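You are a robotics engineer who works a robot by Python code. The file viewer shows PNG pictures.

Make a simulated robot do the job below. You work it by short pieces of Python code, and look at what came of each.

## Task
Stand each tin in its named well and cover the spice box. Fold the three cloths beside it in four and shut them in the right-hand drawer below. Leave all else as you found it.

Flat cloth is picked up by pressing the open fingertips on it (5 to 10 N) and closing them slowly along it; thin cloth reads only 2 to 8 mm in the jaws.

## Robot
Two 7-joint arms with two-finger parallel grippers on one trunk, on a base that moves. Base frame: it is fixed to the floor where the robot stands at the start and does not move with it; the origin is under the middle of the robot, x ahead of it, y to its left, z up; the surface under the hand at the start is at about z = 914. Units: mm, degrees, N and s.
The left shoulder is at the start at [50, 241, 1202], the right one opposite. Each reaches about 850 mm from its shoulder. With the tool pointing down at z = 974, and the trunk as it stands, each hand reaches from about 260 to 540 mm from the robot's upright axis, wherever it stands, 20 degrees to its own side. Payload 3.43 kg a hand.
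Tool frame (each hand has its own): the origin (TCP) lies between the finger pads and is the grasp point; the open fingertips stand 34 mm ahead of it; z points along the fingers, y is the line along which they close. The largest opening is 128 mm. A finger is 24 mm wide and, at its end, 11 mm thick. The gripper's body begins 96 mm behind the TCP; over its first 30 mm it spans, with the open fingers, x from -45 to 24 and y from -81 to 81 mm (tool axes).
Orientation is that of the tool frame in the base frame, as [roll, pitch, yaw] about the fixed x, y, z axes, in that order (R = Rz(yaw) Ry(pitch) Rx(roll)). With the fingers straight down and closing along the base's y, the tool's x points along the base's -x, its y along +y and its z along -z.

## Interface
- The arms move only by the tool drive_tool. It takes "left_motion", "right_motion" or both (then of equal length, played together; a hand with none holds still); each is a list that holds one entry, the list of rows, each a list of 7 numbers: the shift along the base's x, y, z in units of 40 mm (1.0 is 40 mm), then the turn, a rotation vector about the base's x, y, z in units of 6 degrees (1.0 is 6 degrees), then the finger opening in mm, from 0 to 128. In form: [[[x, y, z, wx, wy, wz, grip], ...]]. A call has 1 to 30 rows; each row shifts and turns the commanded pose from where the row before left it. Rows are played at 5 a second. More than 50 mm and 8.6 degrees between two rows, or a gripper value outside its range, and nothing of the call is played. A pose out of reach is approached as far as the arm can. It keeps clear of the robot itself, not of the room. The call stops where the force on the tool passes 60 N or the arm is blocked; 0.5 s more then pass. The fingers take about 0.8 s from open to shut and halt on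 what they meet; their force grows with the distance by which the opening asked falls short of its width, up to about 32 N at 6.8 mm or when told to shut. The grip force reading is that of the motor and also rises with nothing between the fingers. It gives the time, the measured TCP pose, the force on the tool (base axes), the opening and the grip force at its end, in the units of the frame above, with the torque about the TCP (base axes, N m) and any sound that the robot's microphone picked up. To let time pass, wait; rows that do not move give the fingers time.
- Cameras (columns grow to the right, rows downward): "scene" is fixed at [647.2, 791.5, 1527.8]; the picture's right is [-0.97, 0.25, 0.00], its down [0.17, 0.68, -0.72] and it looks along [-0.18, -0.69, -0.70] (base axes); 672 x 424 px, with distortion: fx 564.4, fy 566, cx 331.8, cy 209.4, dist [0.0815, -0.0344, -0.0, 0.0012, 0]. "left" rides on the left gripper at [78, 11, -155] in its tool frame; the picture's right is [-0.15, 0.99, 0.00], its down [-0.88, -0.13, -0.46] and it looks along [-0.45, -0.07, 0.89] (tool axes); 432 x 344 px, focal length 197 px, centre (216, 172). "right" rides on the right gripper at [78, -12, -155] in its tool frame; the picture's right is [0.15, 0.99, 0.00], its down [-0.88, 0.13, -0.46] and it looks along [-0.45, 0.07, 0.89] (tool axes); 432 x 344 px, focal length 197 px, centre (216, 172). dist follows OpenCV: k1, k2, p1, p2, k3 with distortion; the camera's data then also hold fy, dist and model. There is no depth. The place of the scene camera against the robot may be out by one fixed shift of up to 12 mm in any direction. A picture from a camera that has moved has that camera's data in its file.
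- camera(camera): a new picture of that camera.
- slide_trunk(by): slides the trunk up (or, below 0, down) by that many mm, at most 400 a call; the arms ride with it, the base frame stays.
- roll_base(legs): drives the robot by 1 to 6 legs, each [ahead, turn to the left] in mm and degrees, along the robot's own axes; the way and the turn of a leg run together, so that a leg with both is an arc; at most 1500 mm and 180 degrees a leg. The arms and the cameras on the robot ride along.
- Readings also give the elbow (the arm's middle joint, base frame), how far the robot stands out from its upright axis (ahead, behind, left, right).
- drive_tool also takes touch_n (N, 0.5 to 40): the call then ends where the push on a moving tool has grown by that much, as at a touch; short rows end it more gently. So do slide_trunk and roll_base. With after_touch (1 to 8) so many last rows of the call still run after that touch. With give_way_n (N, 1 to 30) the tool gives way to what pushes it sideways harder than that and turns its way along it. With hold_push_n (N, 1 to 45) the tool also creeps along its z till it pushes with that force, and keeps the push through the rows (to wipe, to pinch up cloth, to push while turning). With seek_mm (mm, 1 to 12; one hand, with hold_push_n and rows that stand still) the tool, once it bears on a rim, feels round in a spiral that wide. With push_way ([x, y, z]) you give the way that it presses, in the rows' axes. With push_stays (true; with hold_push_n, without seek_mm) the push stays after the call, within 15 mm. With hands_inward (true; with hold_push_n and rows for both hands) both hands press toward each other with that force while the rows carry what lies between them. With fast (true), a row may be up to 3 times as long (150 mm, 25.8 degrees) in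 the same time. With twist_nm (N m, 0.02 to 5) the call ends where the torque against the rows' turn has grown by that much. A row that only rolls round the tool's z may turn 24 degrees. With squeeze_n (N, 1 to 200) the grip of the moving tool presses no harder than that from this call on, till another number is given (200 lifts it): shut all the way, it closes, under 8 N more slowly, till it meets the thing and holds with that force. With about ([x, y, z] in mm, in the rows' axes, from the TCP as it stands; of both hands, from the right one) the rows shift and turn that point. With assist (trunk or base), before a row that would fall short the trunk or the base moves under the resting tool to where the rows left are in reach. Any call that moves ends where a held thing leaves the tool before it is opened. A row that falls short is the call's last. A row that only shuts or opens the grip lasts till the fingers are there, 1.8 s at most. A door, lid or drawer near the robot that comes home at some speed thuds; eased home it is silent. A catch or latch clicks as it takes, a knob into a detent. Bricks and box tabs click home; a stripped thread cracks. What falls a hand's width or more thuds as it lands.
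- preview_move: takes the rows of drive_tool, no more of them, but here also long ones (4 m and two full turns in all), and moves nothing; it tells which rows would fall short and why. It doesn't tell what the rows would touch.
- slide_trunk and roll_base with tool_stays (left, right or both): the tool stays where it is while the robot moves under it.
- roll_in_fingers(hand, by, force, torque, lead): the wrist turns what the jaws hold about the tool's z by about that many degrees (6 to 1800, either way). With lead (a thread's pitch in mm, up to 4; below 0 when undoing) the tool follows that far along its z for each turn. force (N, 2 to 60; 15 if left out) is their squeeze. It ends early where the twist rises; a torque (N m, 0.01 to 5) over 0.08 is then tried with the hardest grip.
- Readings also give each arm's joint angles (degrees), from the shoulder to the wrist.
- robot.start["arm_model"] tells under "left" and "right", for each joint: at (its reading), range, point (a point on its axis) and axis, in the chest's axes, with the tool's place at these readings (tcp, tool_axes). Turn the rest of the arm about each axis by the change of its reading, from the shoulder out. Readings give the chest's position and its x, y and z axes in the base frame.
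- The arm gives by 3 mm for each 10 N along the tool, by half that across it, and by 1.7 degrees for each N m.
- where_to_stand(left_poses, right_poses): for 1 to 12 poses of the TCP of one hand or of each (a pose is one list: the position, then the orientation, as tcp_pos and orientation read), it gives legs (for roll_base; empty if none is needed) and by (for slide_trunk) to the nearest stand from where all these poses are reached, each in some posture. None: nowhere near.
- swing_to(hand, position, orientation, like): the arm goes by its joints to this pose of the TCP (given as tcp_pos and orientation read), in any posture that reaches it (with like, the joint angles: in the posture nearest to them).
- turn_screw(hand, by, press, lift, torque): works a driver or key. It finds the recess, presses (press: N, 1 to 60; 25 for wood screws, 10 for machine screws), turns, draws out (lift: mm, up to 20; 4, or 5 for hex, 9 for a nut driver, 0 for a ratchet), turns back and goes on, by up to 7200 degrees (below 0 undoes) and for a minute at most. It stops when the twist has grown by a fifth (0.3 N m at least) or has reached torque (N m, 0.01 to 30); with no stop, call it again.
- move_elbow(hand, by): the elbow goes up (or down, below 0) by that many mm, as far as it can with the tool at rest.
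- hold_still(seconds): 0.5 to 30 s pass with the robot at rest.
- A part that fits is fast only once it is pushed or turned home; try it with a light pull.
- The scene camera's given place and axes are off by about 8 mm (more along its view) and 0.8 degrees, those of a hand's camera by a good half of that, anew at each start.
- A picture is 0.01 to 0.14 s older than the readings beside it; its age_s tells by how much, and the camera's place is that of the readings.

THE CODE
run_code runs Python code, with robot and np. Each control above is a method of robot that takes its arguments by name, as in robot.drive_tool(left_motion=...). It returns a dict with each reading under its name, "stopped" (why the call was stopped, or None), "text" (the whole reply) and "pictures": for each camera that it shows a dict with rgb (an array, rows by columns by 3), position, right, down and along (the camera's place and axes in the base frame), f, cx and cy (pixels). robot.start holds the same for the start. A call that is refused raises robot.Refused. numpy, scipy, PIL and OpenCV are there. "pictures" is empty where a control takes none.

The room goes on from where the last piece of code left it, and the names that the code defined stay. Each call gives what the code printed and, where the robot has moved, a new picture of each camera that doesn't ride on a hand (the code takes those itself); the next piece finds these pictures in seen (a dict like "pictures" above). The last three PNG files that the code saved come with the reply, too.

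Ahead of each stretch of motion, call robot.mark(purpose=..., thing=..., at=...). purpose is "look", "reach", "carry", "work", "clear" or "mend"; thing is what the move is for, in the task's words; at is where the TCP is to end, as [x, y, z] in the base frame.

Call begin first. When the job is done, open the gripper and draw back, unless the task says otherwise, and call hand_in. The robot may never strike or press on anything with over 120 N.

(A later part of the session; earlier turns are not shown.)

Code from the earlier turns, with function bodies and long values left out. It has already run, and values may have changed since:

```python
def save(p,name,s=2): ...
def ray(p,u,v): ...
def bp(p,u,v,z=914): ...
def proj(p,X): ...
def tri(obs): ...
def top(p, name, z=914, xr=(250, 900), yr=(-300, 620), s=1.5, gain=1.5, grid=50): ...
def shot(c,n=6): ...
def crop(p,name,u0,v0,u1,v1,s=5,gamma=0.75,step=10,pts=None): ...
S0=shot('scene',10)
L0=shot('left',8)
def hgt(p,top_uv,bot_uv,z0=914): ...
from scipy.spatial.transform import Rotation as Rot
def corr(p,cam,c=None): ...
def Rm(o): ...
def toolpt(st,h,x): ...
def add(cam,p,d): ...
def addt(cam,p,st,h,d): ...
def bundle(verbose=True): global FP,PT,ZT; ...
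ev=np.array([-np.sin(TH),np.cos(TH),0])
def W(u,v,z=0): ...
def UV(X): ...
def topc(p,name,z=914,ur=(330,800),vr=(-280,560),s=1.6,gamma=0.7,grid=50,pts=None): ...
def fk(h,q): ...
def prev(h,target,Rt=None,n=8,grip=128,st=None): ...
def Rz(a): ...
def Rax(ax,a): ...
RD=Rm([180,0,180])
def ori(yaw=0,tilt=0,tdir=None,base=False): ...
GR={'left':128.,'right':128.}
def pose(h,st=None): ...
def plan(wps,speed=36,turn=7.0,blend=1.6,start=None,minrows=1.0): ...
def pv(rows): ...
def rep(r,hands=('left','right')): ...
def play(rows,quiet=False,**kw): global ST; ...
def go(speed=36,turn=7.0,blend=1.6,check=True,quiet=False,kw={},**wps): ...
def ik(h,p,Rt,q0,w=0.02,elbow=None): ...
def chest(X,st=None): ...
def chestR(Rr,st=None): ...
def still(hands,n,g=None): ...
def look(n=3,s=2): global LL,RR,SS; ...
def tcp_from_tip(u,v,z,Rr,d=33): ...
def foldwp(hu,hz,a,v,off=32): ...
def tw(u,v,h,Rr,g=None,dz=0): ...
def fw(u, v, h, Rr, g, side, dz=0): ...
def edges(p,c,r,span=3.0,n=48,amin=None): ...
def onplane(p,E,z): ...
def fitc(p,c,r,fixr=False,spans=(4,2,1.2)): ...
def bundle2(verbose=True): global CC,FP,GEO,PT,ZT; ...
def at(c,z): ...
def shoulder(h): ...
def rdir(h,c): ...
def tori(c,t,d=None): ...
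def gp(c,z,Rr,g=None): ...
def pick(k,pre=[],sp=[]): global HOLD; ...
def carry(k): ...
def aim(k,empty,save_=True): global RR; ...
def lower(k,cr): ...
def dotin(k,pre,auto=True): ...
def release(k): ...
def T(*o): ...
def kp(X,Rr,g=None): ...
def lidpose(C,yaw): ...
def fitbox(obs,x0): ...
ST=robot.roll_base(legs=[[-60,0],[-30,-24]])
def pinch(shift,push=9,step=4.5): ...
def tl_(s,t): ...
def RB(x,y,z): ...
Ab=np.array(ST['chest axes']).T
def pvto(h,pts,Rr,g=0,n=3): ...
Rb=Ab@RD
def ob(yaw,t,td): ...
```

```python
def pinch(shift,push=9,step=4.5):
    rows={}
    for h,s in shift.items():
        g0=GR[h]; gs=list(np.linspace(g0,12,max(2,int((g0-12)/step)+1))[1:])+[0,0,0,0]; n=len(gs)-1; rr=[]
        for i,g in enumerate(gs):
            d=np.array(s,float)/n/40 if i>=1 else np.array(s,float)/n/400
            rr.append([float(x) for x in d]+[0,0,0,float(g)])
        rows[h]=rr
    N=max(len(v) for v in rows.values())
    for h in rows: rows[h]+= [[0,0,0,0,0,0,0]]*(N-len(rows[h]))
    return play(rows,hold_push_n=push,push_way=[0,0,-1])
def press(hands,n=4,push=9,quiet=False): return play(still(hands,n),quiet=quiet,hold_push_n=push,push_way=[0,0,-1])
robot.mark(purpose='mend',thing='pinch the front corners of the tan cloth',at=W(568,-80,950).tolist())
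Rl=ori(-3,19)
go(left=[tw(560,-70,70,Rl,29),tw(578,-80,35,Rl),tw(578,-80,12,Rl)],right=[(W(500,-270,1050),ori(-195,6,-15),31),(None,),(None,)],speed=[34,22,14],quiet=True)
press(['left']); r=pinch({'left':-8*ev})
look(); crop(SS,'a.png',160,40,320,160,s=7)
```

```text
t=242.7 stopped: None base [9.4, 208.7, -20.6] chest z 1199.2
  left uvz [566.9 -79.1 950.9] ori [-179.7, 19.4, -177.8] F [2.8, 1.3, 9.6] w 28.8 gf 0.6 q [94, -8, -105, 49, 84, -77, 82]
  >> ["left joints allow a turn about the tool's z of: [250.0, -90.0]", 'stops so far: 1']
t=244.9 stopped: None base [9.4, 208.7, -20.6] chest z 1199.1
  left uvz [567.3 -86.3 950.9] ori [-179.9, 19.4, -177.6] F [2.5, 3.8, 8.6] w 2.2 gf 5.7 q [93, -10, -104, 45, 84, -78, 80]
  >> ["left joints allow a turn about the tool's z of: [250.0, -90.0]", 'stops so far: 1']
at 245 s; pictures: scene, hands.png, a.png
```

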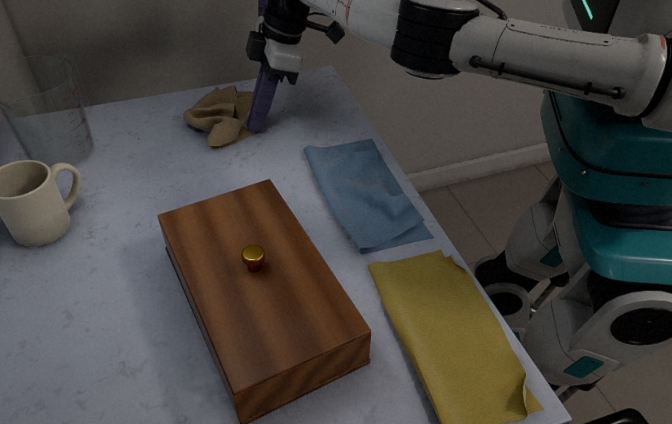

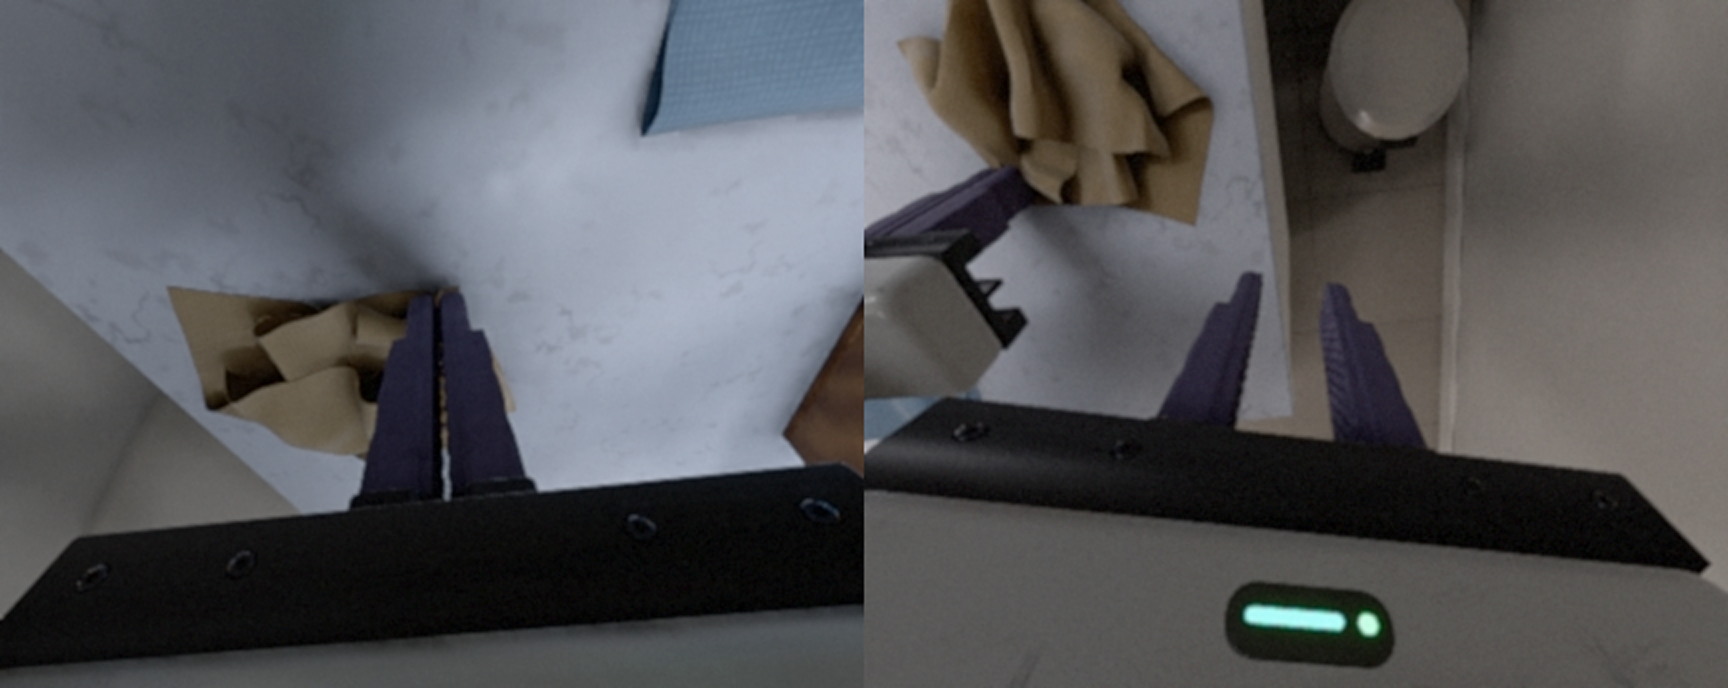

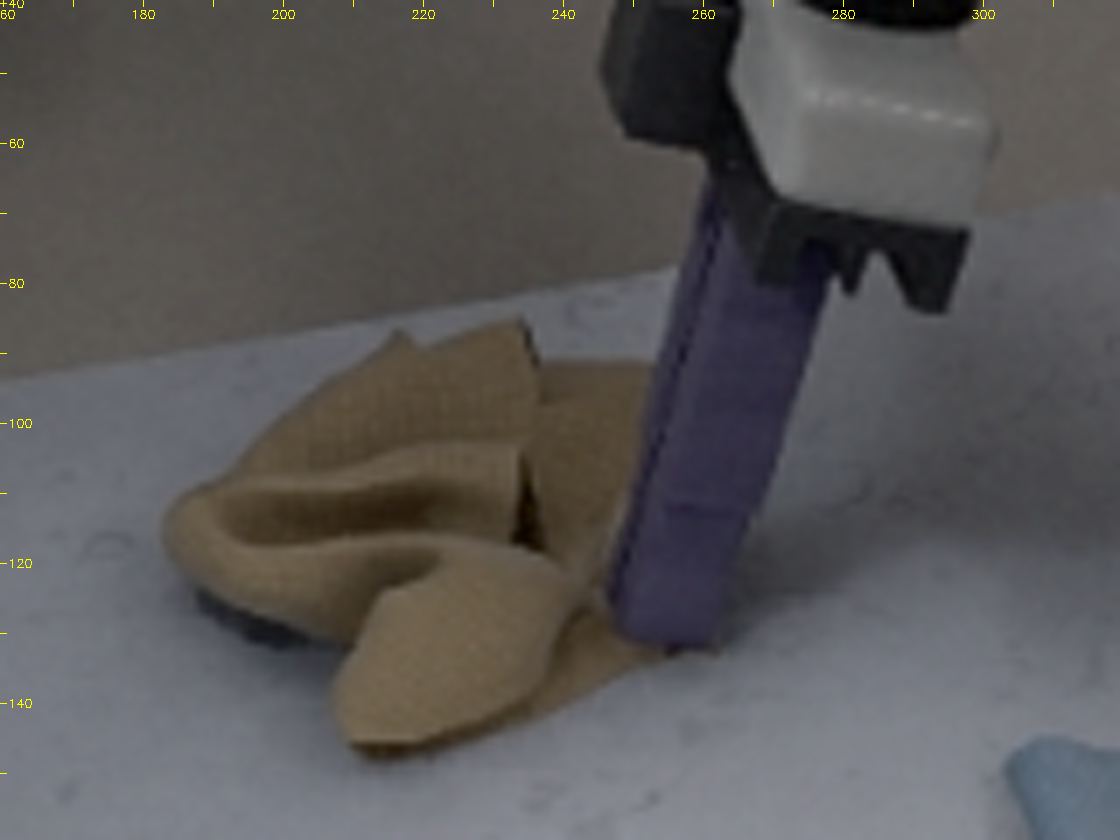

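```python
go(left=[tw(560,-72,14,ori(0,16),0,4),tw(510,-18,22,ori(0,8),0,4)],right=[(None,),(W(520,-215,1030),ori(-190,8,-10),31)],speed=[12,18],quiet=True)
look(); crop(SS,'a.png',160,40,320,160,s=7); topc(RR,'b.png',z=916,ur=(460,680),vr=(-270,-20),s=4.5,grid=25,gamma=0.75); rep(ST)
```

```text
t=246.9 stopped: None base [9.4, 208.7, -20.6] chest z 1199.3
  left uvz [504.8 -18.9 967.3] ori [-179.7, 7.6, -175.4] F [3.4, 1.4, -0.7] w 2.2 gf 5.3 q [96, 6, -99, 73, 91, -84, 92]
  right uvz [ 520.9 -215.6 1029.7] ori [180.0, -8.2, -5.3] F [-0.4, 0.7, 1.0] w 30.2 gf 0.1 q [104, 21, -105, 58, -77, 81, 20]
  >> ["left joints allow a turn about the tool's z of: [260.0, -80.0]", "right joints allow a turn about the tool's z of: [150.0, -190.0]", 'stops so far: 1']
at 247 s; pictures: scene, hands.png, a.png, b.png
```

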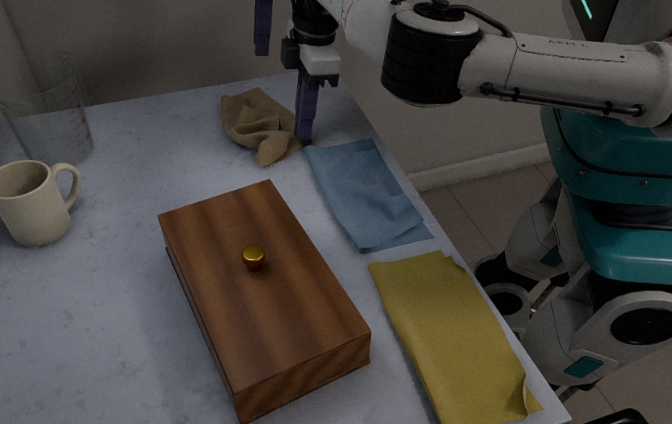

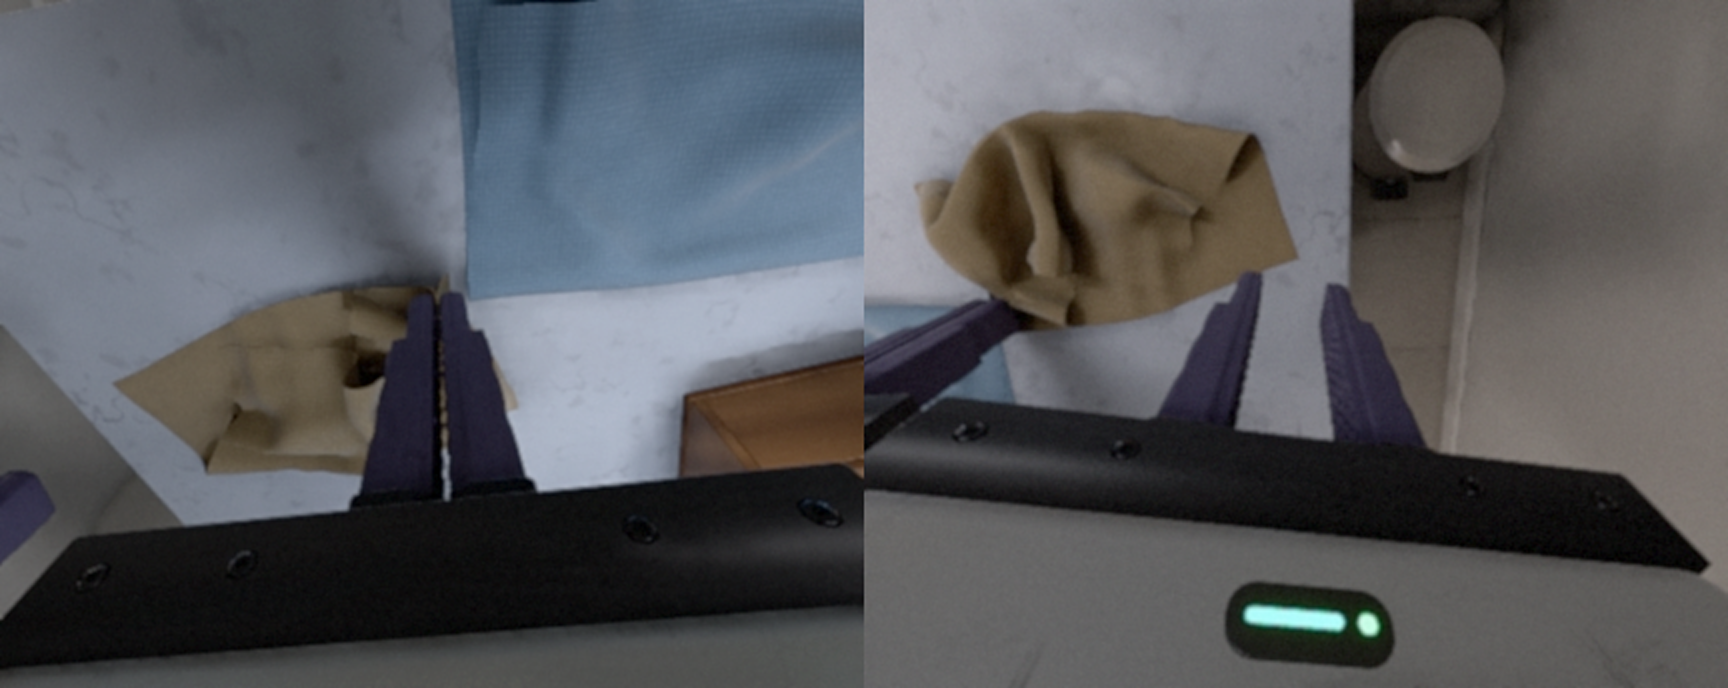

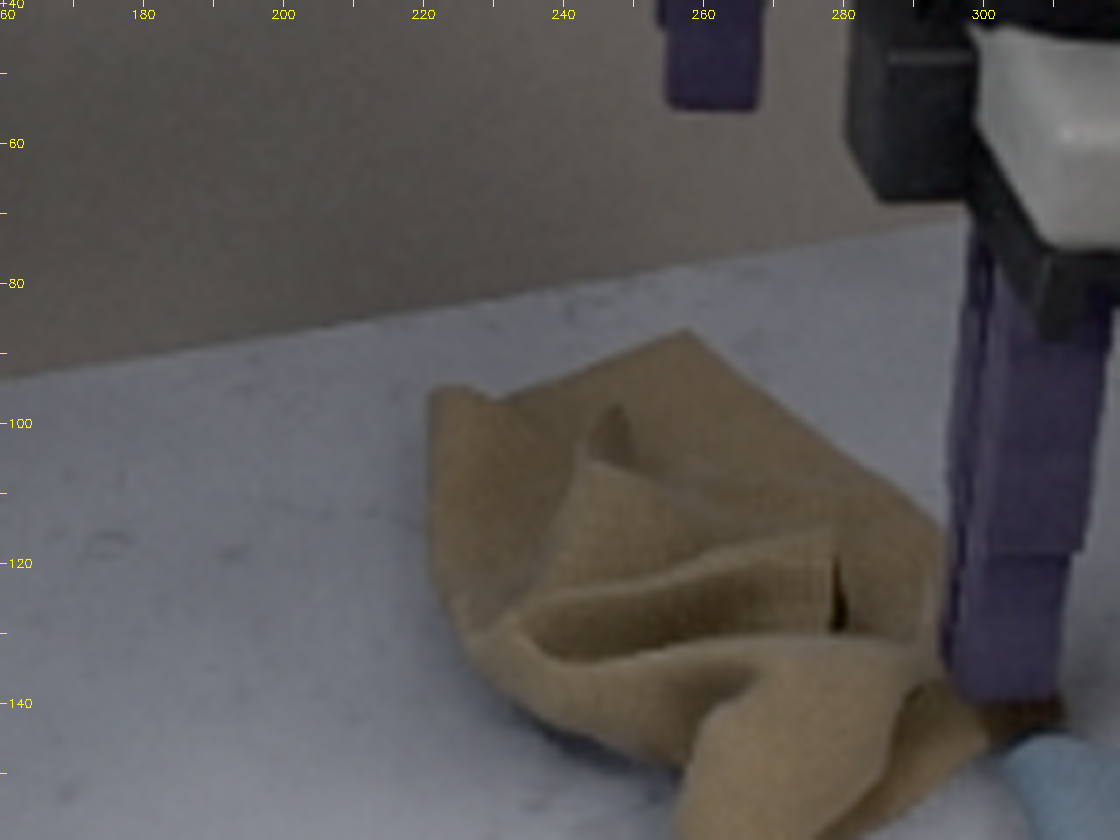

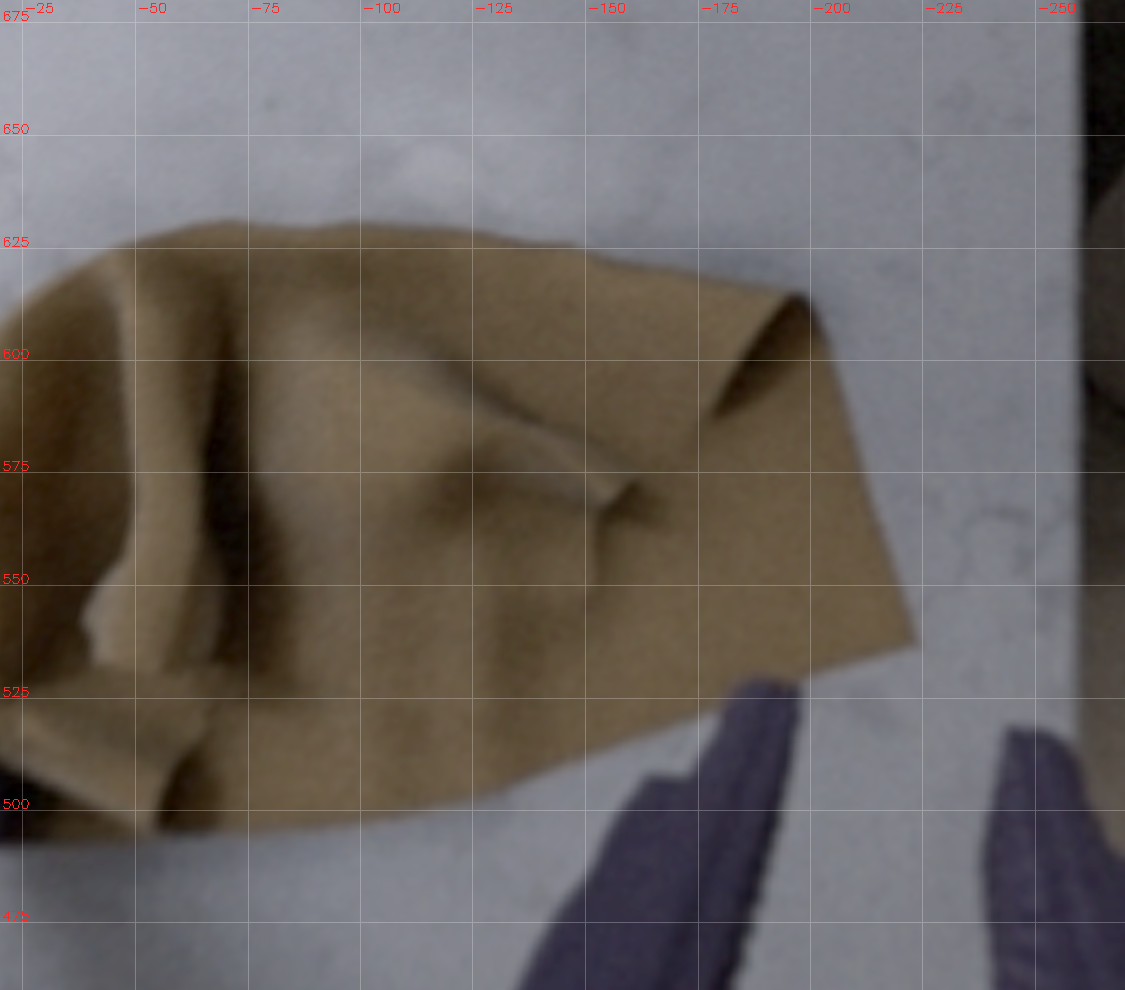

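```python
Rr=ori(-162,10,18)
go(right=[tw(543.5,-195,40,Rr,29),tw(543.5,-195,10,Rr)],speed=[24,14],quiet=True)
press(['right']); r=pinch({'right':8*W(-0.31,0.95,0)})
if not 1<r['right_width']<4: raise RuntimeError('pinch')
robot.mark(purpose='work',thing='lift and spread the tan cloth',at=W(440,-45,1205).tolist())
go(left=[tw(515,-25,55,ori(6,10),0),tw(520,-40,150,ori(0,12)),tw(440,-44,258,ori(0,4))],
   right=[tw(535,-192,55,ori(-170,8,10),0,4),tw(520,-210,150,ori(-180,8,0),0,4),tw(440,-214,258,ori(-180,-3,0),0,4)],speed=[16,24,24])
look(); crop(SS,'a.png',180,0,420,170,s=5)
```

```text
t=250.5 stopped: None base [9.4, 208.7, -20.6] chest z 1199.3
  right uvz [ 538.3 -196.7  950.7] ori [179.9, -9.8, 23.2] F [-0.7, 0.9, 5.8] w 29.2 gf 0.4 q [94, 19, -103, 54, -79, 73, -10]
  >> ["right joints allow a turn about the tool's z of: [180.0, -160.0]", 'stops so far: 1']
t=252.7 stopped: None base [9.4, 208.7, -20.6] chest z 1199.3
  right uvz [ 536.1 -189.4  950.7] ori [179.9, -10.0, 23.2] F [1.1, -0.5, 8.5] w 2.2 gf 7.1 q [94, 20, -103, 57, -79, 73, -8]
  >> ["right joints allow a turn about the tool's z of: [180.0, -160.0]", 'stops so far: 1']
t=256.2 stopped: None base [9.4, 208.7, -20.6] chest z 1198.9
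  left uvz [ 437.4  -43.7 1204.8] ori [179.8, 4.3, -175.0] F [2.6, 0.2, -0.6] w 2.2 gf 5.8 q [118, -6, -85, 53, 107, -108, 88]
  right uvz [ 440.4 -214.  1204.5] ori [-180.0, 3.4, 5.1] F [0.7, 0.4, -0.2] w 2.2 gf 7.6 q [120, 19, -102, 49, -67, 110, 5]
  >> ["left joints allow a turn about the tool's z of: [260.0, -90.0]", "right joints allow a turn about the tool's z of: [170.0, -180.0]", 'stops so far: 1']
at 257 s; pictures: scene, hands.png, a.png
```

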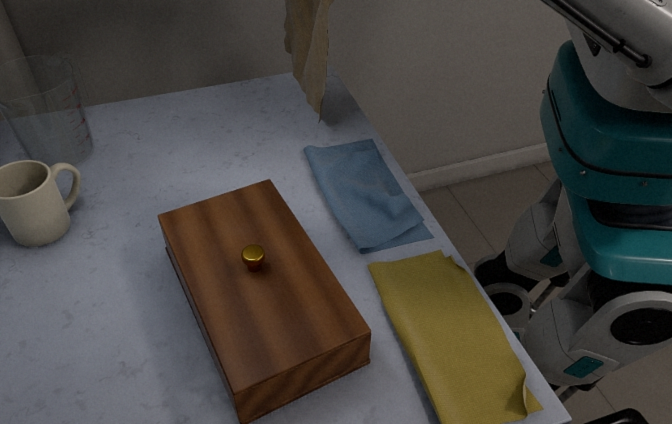

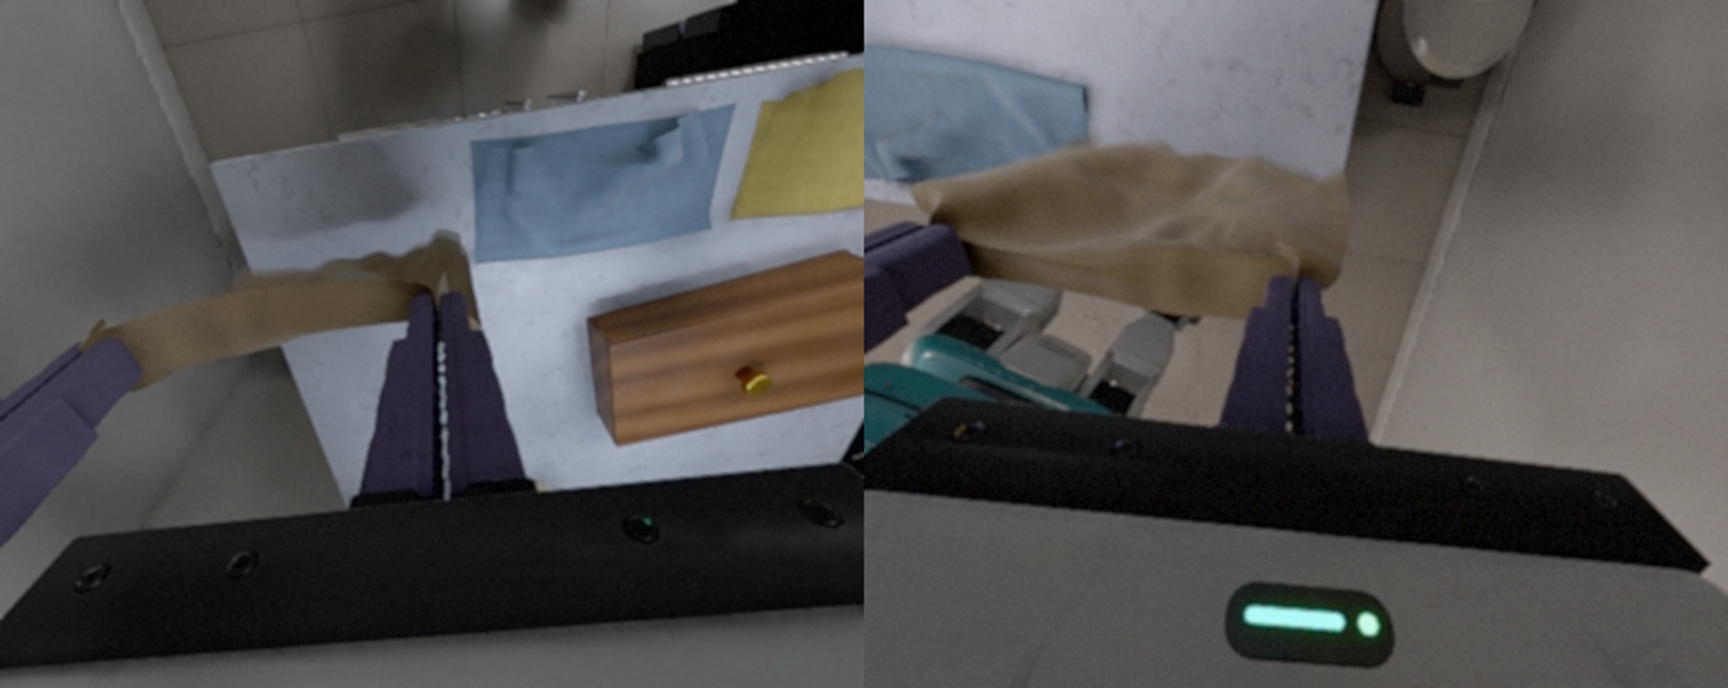

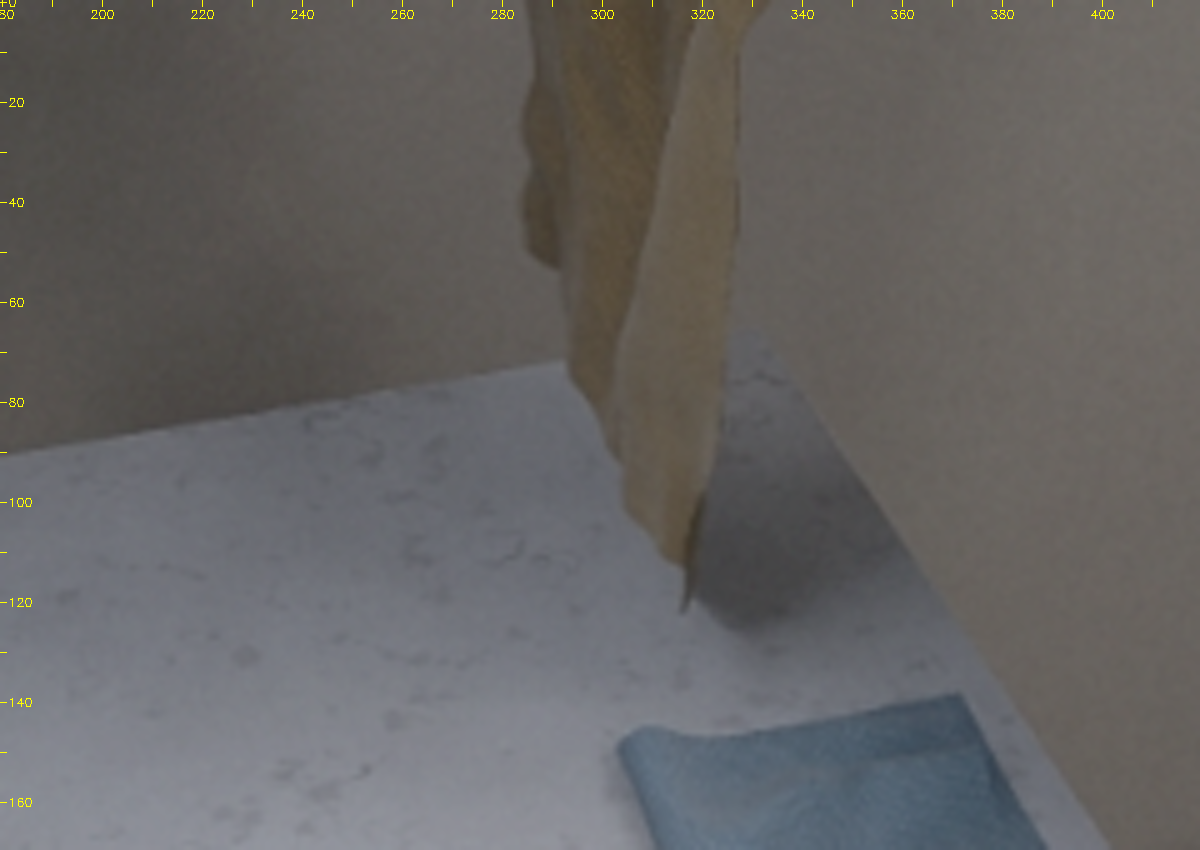

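```python
robot.mark(purpose='work',thing='lay the tan cloth down folded in half',at=W(398,-46,955).tolist())
seq=[(335,256,0),(326,205,0),(405,160,3),(460,128,6),(490,104,8)]
go(left=[tw(u,-44,h,ori(0,t+5,0),0) for u,h,t in seq],right=[tw(u,-215,h,ori(-180,t-3,0),0) for u,h,t in seq],speed=[24,18,20,16,12])
look(); crop(SS,'a.png',200,0,420,170,s=5); topc(LL,'b.png',z=916,ur=(330,600),vr=(-290,30),s=3.5,grid=25,gamma=0.8)
```

```text
t=261.8 stopped: None base [9.4, 208.7, -20.6] chest z 1199.2
  left uvz [ 483.8  -44.5 1049.7] ori [-179.9, 12.6, -174.9] F [2.2, 0.4, -0.1] w 2.2 gf 5.3 q [107, 0, -99, 70, 96, -88, 95]
  right uvz [ 488.2 -214.3 1050. ] ori [179.9, -5.0, 5.2] F [0.6, -0.3, 0.4] w 2.2 gf 7.6 q [108, 25, -108, 64, -72, 84, 11]
  >> ["left joints allow a turn about the tool's z of: [260.0, -80.0]", "right joints allow a turn about the tool's z of: [170.0, -180.0]", 'stops so far: 1']
at 262 s; pictures: scene, hands.png, a.png, b.png
```

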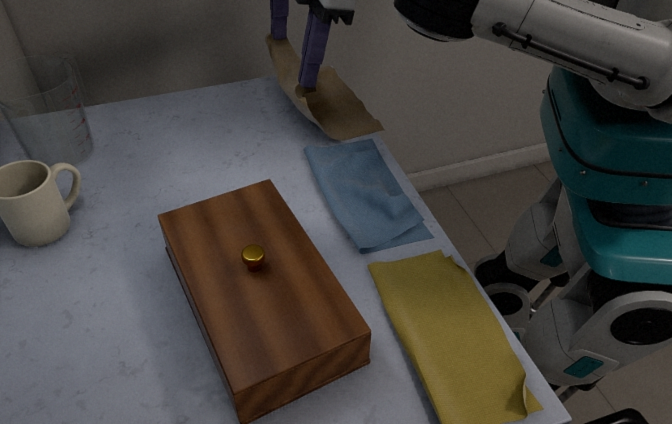

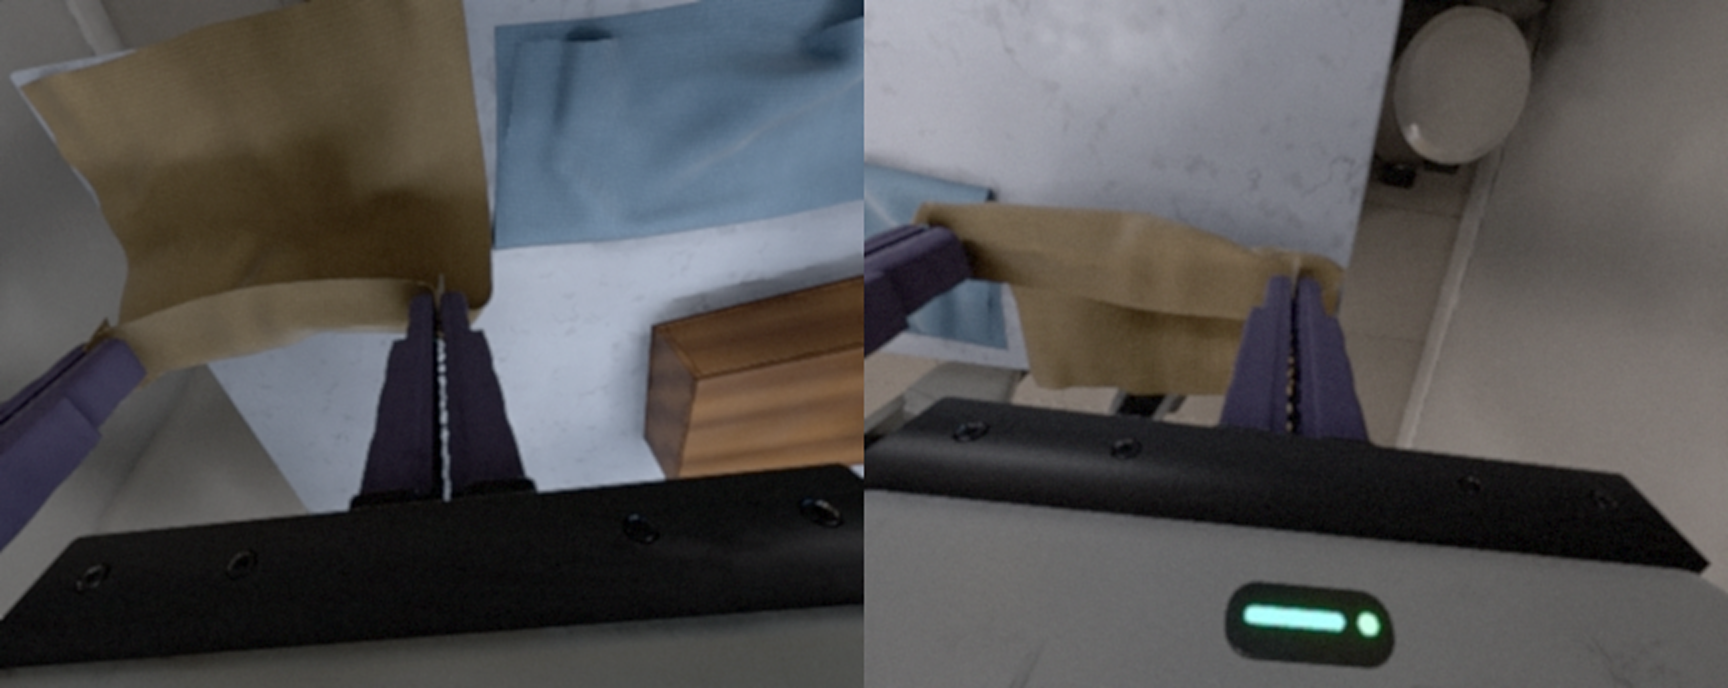

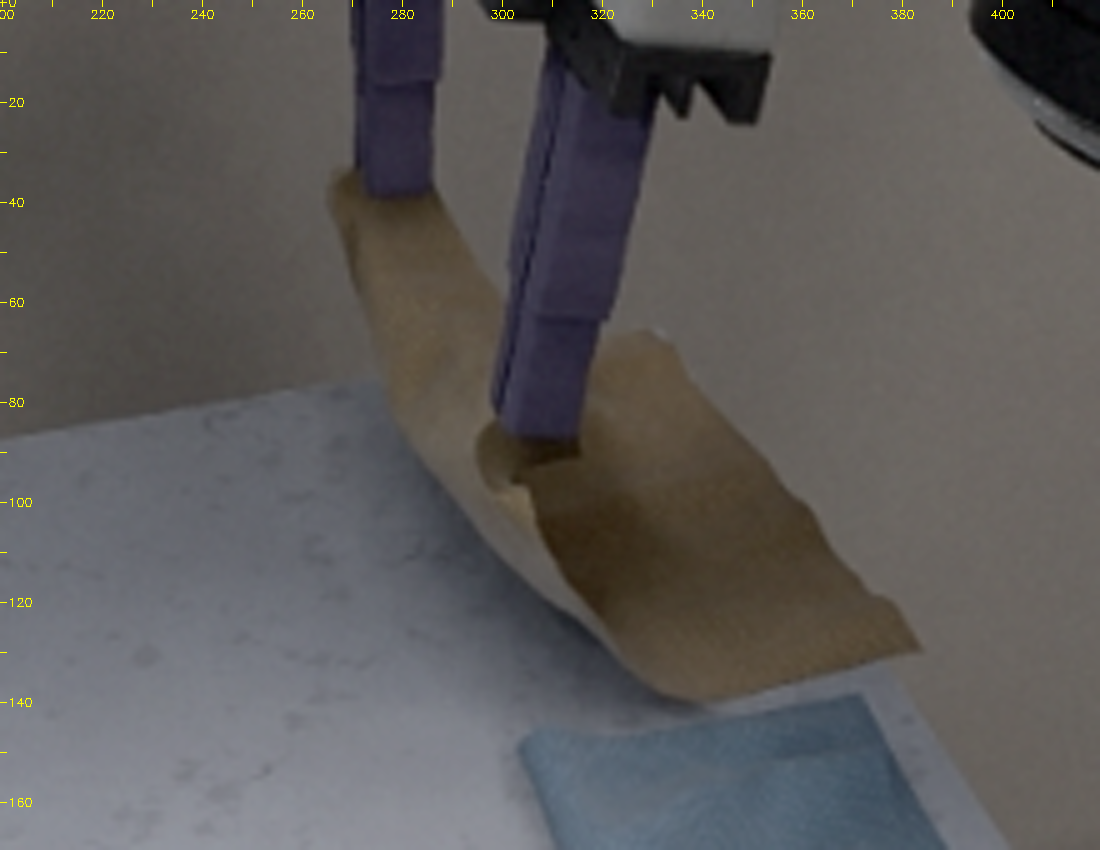

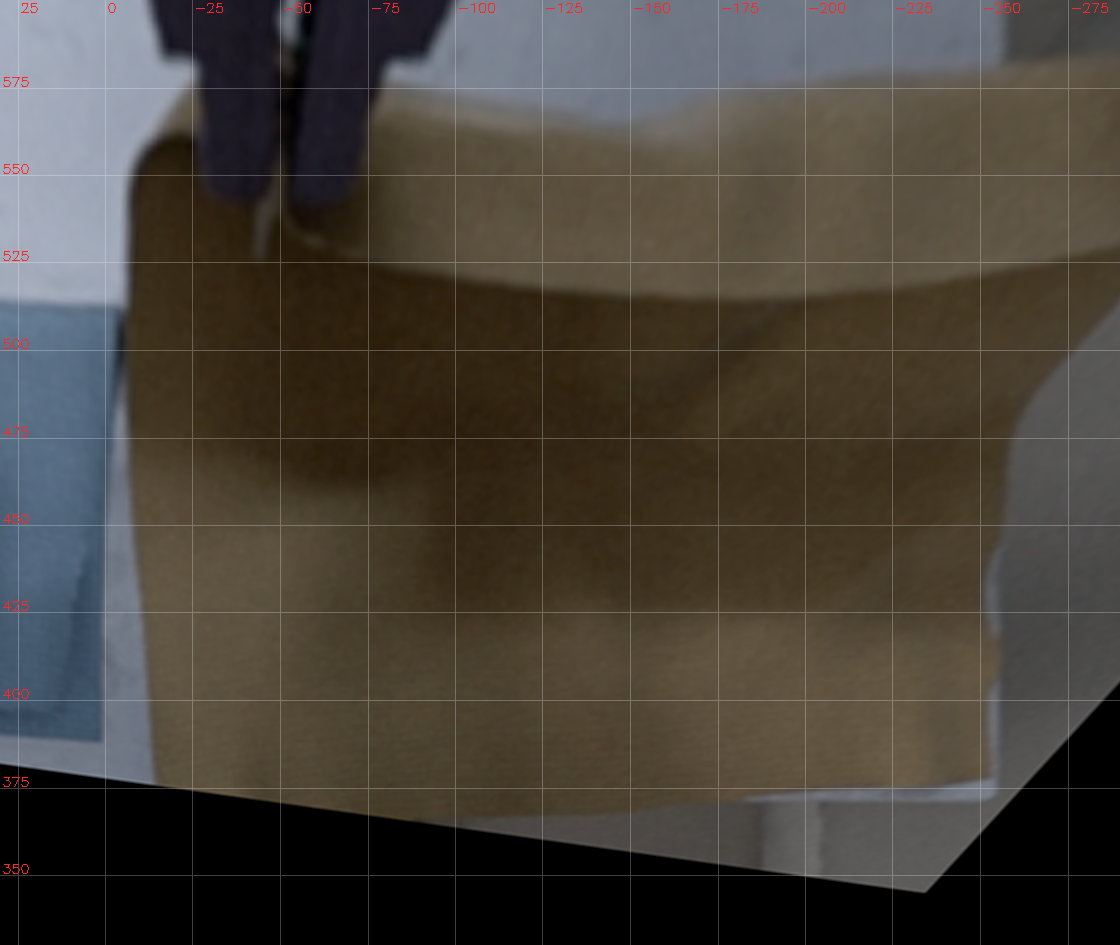

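```python
print(UV(bp(SS,383.5,129.5,915)))
go(left=[tw(523,-45,82,ori(0,14,0),0)],right=[tw(506,-216,82,ori(-180,6,0),0)],speed=12)
look(); topc(LL,'b.png',z=916,ur=(330,600),vr=(-290,30),s=3.5,grid=25,gamma=0.8); topc(SS,'a.png',z=916,ur=(330,600),vr=(-290,30),s=3.5,grid=25,gamma=0.8)
```

```text
[358.6 -14.3 915. ]
t=263.6 stopped: None base [9.4, 208.7, -20.6] chest z 1199.2
  left uvz [ 514.6  -44.3 1028.1] ori [180.0, 14.0, -175.0] F [1.8, 1.5, 0.2] w 2.2 gf 5.7 q [104, 0, -101, 66, 93, -86, 91]
  right uvz [ 502.3 -216.1 1029.2] ori [-179.9, -6.1, 4.6] F [-0.4, 1.3, 0.1] w 2.2 gf 7.4 q [106, 23, -108, 61, -73, 81, 10]
  >> ["left joints allow a turn about the tool's z of: [260.0, -80.0]", "right joints allow a turn about the tool's z of: [170.0, -180.0]", 'stops so far: 1']
at 264 s; pictures: scene, hands.png, b.png, a.png
```

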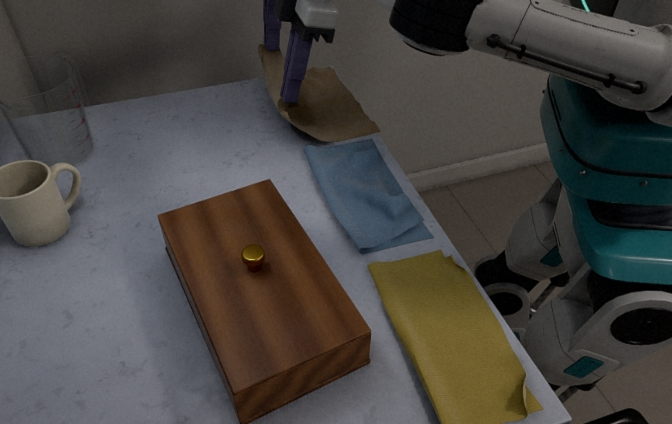

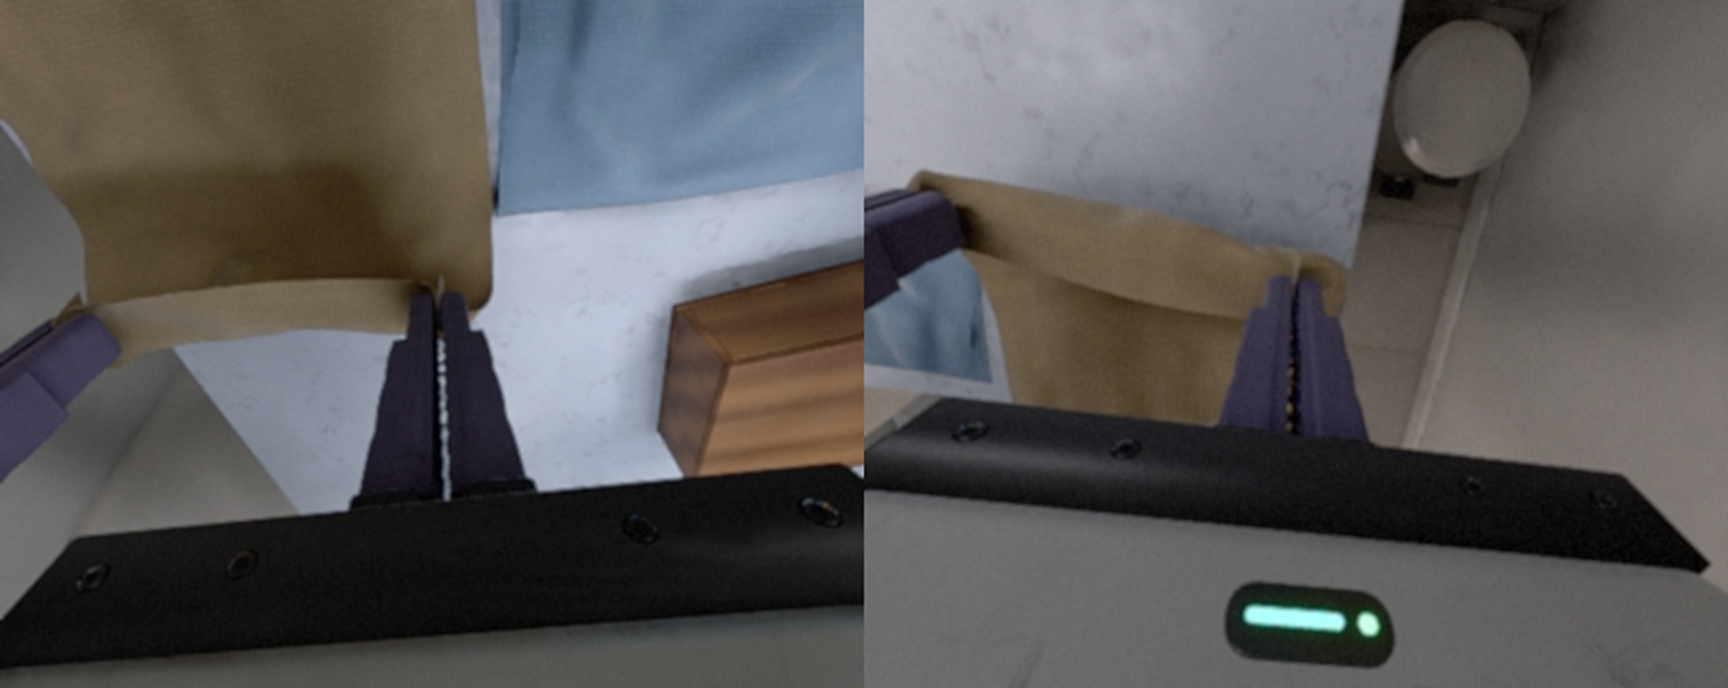

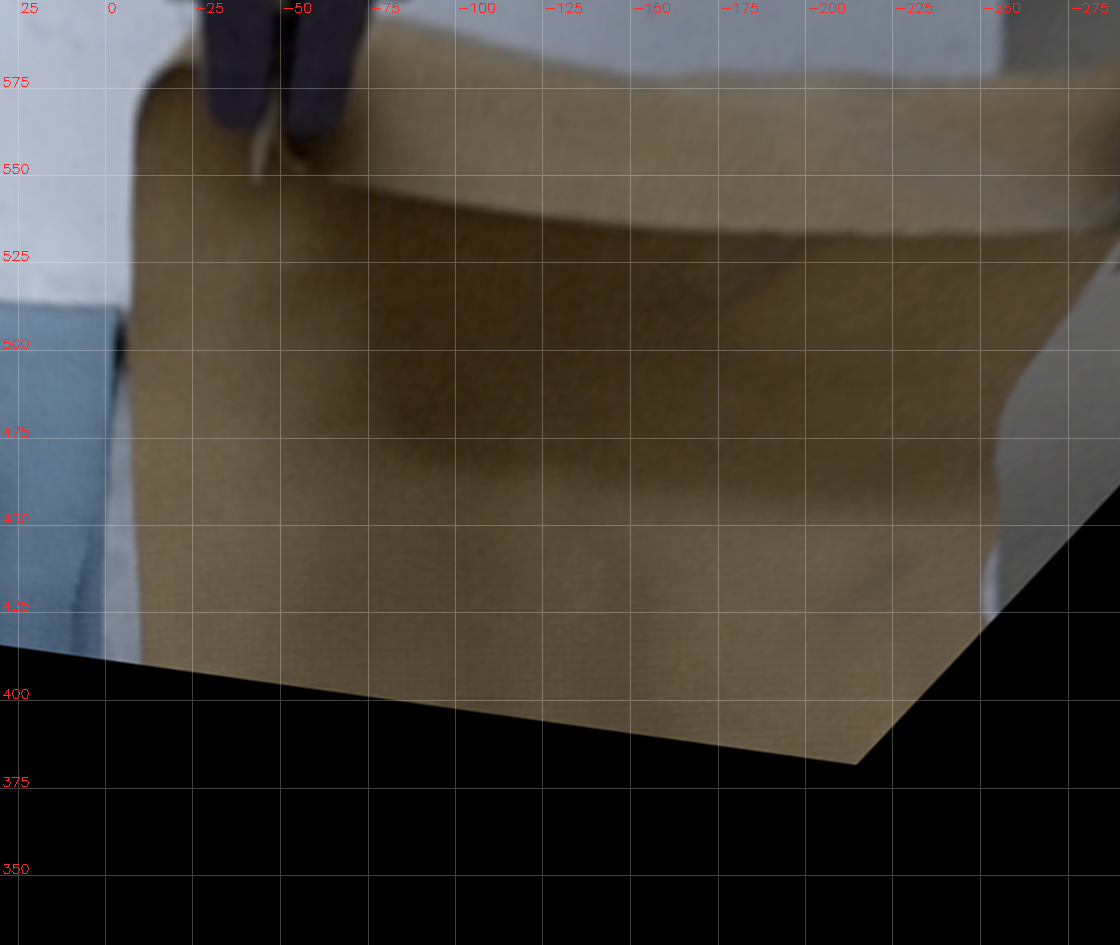

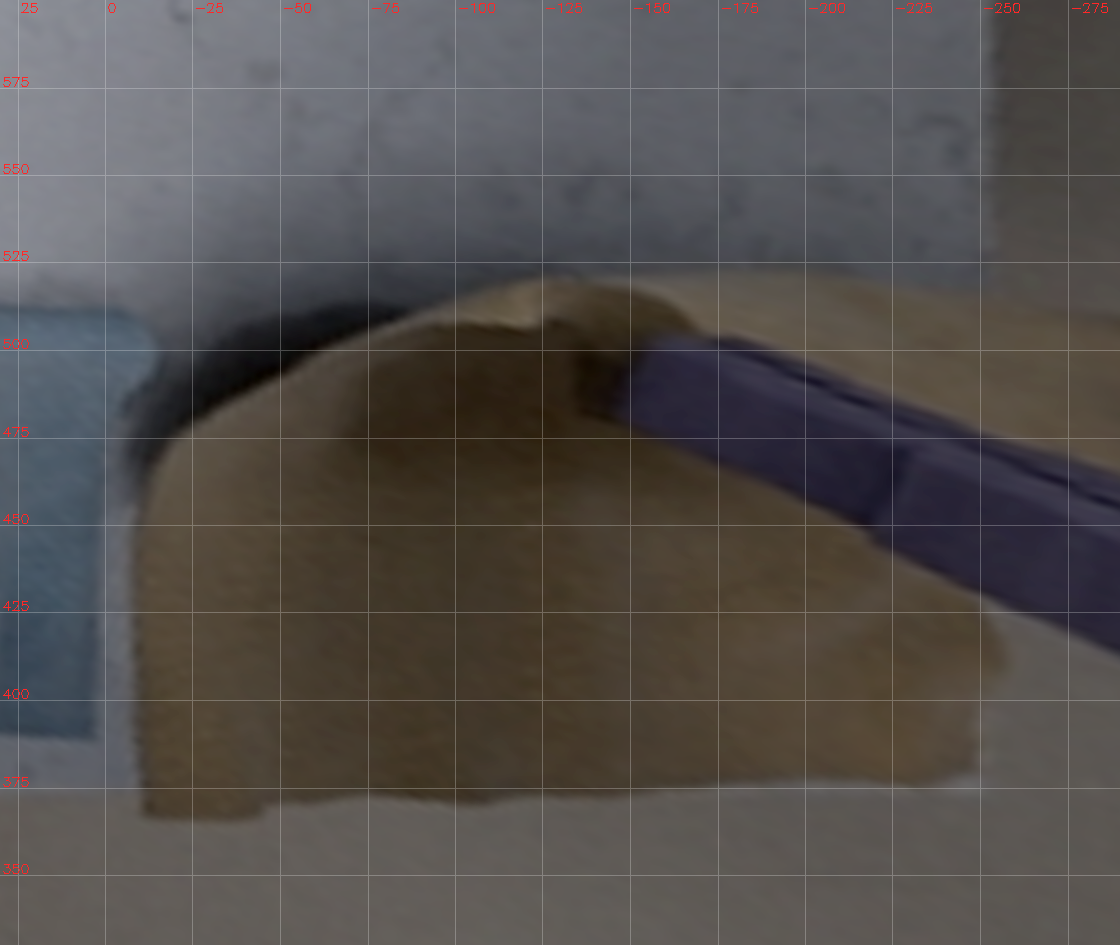

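```python
look(1)
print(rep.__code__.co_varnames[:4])
import inspect
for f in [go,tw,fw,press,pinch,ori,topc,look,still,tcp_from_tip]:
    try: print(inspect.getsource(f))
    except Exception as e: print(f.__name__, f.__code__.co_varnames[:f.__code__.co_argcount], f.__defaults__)
topc(SS,'top.png',914,(330,640),(-290,560),2,50,1.0)
```

```text
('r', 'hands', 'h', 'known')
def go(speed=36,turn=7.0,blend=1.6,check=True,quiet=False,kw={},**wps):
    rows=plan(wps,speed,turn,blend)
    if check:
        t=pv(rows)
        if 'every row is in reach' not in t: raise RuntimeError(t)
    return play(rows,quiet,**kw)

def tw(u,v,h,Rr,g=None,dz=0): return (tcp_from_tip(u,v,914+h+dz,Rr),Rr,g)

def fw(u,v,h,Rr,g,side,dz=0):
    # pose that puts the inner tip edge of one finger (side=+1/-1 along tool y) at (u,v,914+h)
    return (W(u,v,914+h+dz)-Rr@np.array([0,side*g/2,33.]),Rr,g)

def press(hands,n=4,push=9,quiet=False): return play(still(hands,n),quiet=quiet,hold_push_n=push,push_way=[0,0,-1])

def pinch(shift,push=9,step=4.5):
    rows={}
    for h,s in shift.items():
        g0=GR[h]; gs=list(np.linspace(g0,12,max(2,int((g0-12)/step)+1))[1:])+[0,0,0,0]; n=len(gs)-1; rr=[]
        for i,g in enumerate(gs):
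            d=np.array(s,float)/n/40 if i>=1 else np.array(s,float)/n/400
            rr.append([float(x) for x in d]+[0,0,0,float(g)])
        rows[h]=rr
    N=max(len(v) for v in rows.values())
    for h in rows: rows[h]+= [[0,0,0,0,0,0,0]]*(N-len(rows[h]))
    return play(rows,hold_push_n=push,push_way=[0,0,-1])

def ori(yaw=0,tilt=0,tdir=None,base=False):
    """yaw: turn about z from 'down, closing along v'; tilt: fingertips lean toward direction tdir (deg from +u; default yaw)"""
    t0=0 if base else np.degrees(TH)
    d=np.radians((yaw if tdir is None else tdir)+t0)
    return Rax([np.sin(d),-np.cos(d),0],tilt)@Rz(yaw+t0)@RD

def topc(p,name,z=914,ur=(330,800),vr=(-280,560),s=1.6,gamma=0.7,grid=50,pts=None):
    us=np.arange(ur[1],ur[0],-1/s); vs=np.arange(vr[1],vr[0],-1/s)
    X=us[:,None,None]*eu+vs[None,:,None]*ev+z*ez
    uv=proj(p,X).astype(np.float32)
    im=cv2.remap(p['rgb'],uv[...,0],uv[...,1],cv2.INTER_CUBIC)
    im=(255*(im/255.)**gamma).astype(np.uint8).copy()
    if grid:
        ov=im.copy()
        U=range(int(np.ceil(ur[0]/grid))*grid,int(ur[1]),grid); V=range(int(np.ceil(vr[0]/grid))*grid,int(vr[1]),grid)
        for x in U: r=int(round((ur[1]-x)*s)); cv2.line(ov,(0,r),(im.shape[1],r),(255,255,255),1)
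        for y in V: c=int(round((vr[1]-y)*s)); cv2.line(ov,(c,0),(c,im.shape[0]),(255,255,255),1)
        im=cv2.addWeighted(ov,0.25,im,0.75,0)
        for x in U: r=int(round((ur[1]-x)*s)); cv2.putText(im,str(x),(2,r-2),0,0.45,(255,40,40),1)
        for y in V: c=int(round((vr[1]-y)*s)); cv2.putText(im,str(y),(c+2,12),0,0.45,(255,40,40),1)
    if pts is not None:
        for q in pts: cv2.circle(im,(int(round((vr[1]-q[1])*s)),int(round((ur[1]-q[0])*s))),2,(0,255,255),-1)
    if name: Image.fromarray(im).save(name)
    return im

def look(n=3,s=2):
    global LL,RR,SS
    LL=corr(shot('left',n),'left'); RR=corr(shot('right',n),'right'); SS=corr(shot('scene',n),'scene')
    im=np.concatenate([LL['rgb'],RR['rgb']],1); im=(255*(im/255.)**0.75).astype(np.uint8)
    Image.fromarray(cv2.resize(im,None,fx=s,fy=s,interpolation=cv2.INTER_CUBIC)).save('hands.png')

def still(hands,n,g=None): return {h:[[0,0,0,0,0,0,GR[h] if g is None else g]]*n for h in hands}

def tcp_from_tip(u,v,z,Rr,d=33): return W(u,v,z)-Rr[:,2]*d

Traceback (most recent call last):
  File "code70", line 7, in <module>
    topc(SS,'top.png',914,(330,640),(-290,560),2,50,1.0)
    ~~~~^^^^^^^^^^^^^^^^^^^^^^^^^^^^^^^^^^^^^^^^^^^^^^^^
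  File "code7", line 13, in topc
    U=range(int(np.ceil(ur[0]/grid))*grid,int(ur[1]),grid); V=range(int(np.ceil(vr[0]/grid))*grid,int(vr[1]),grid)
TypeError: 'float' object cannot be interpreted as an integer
at 264 s; pictures: hands.png
```

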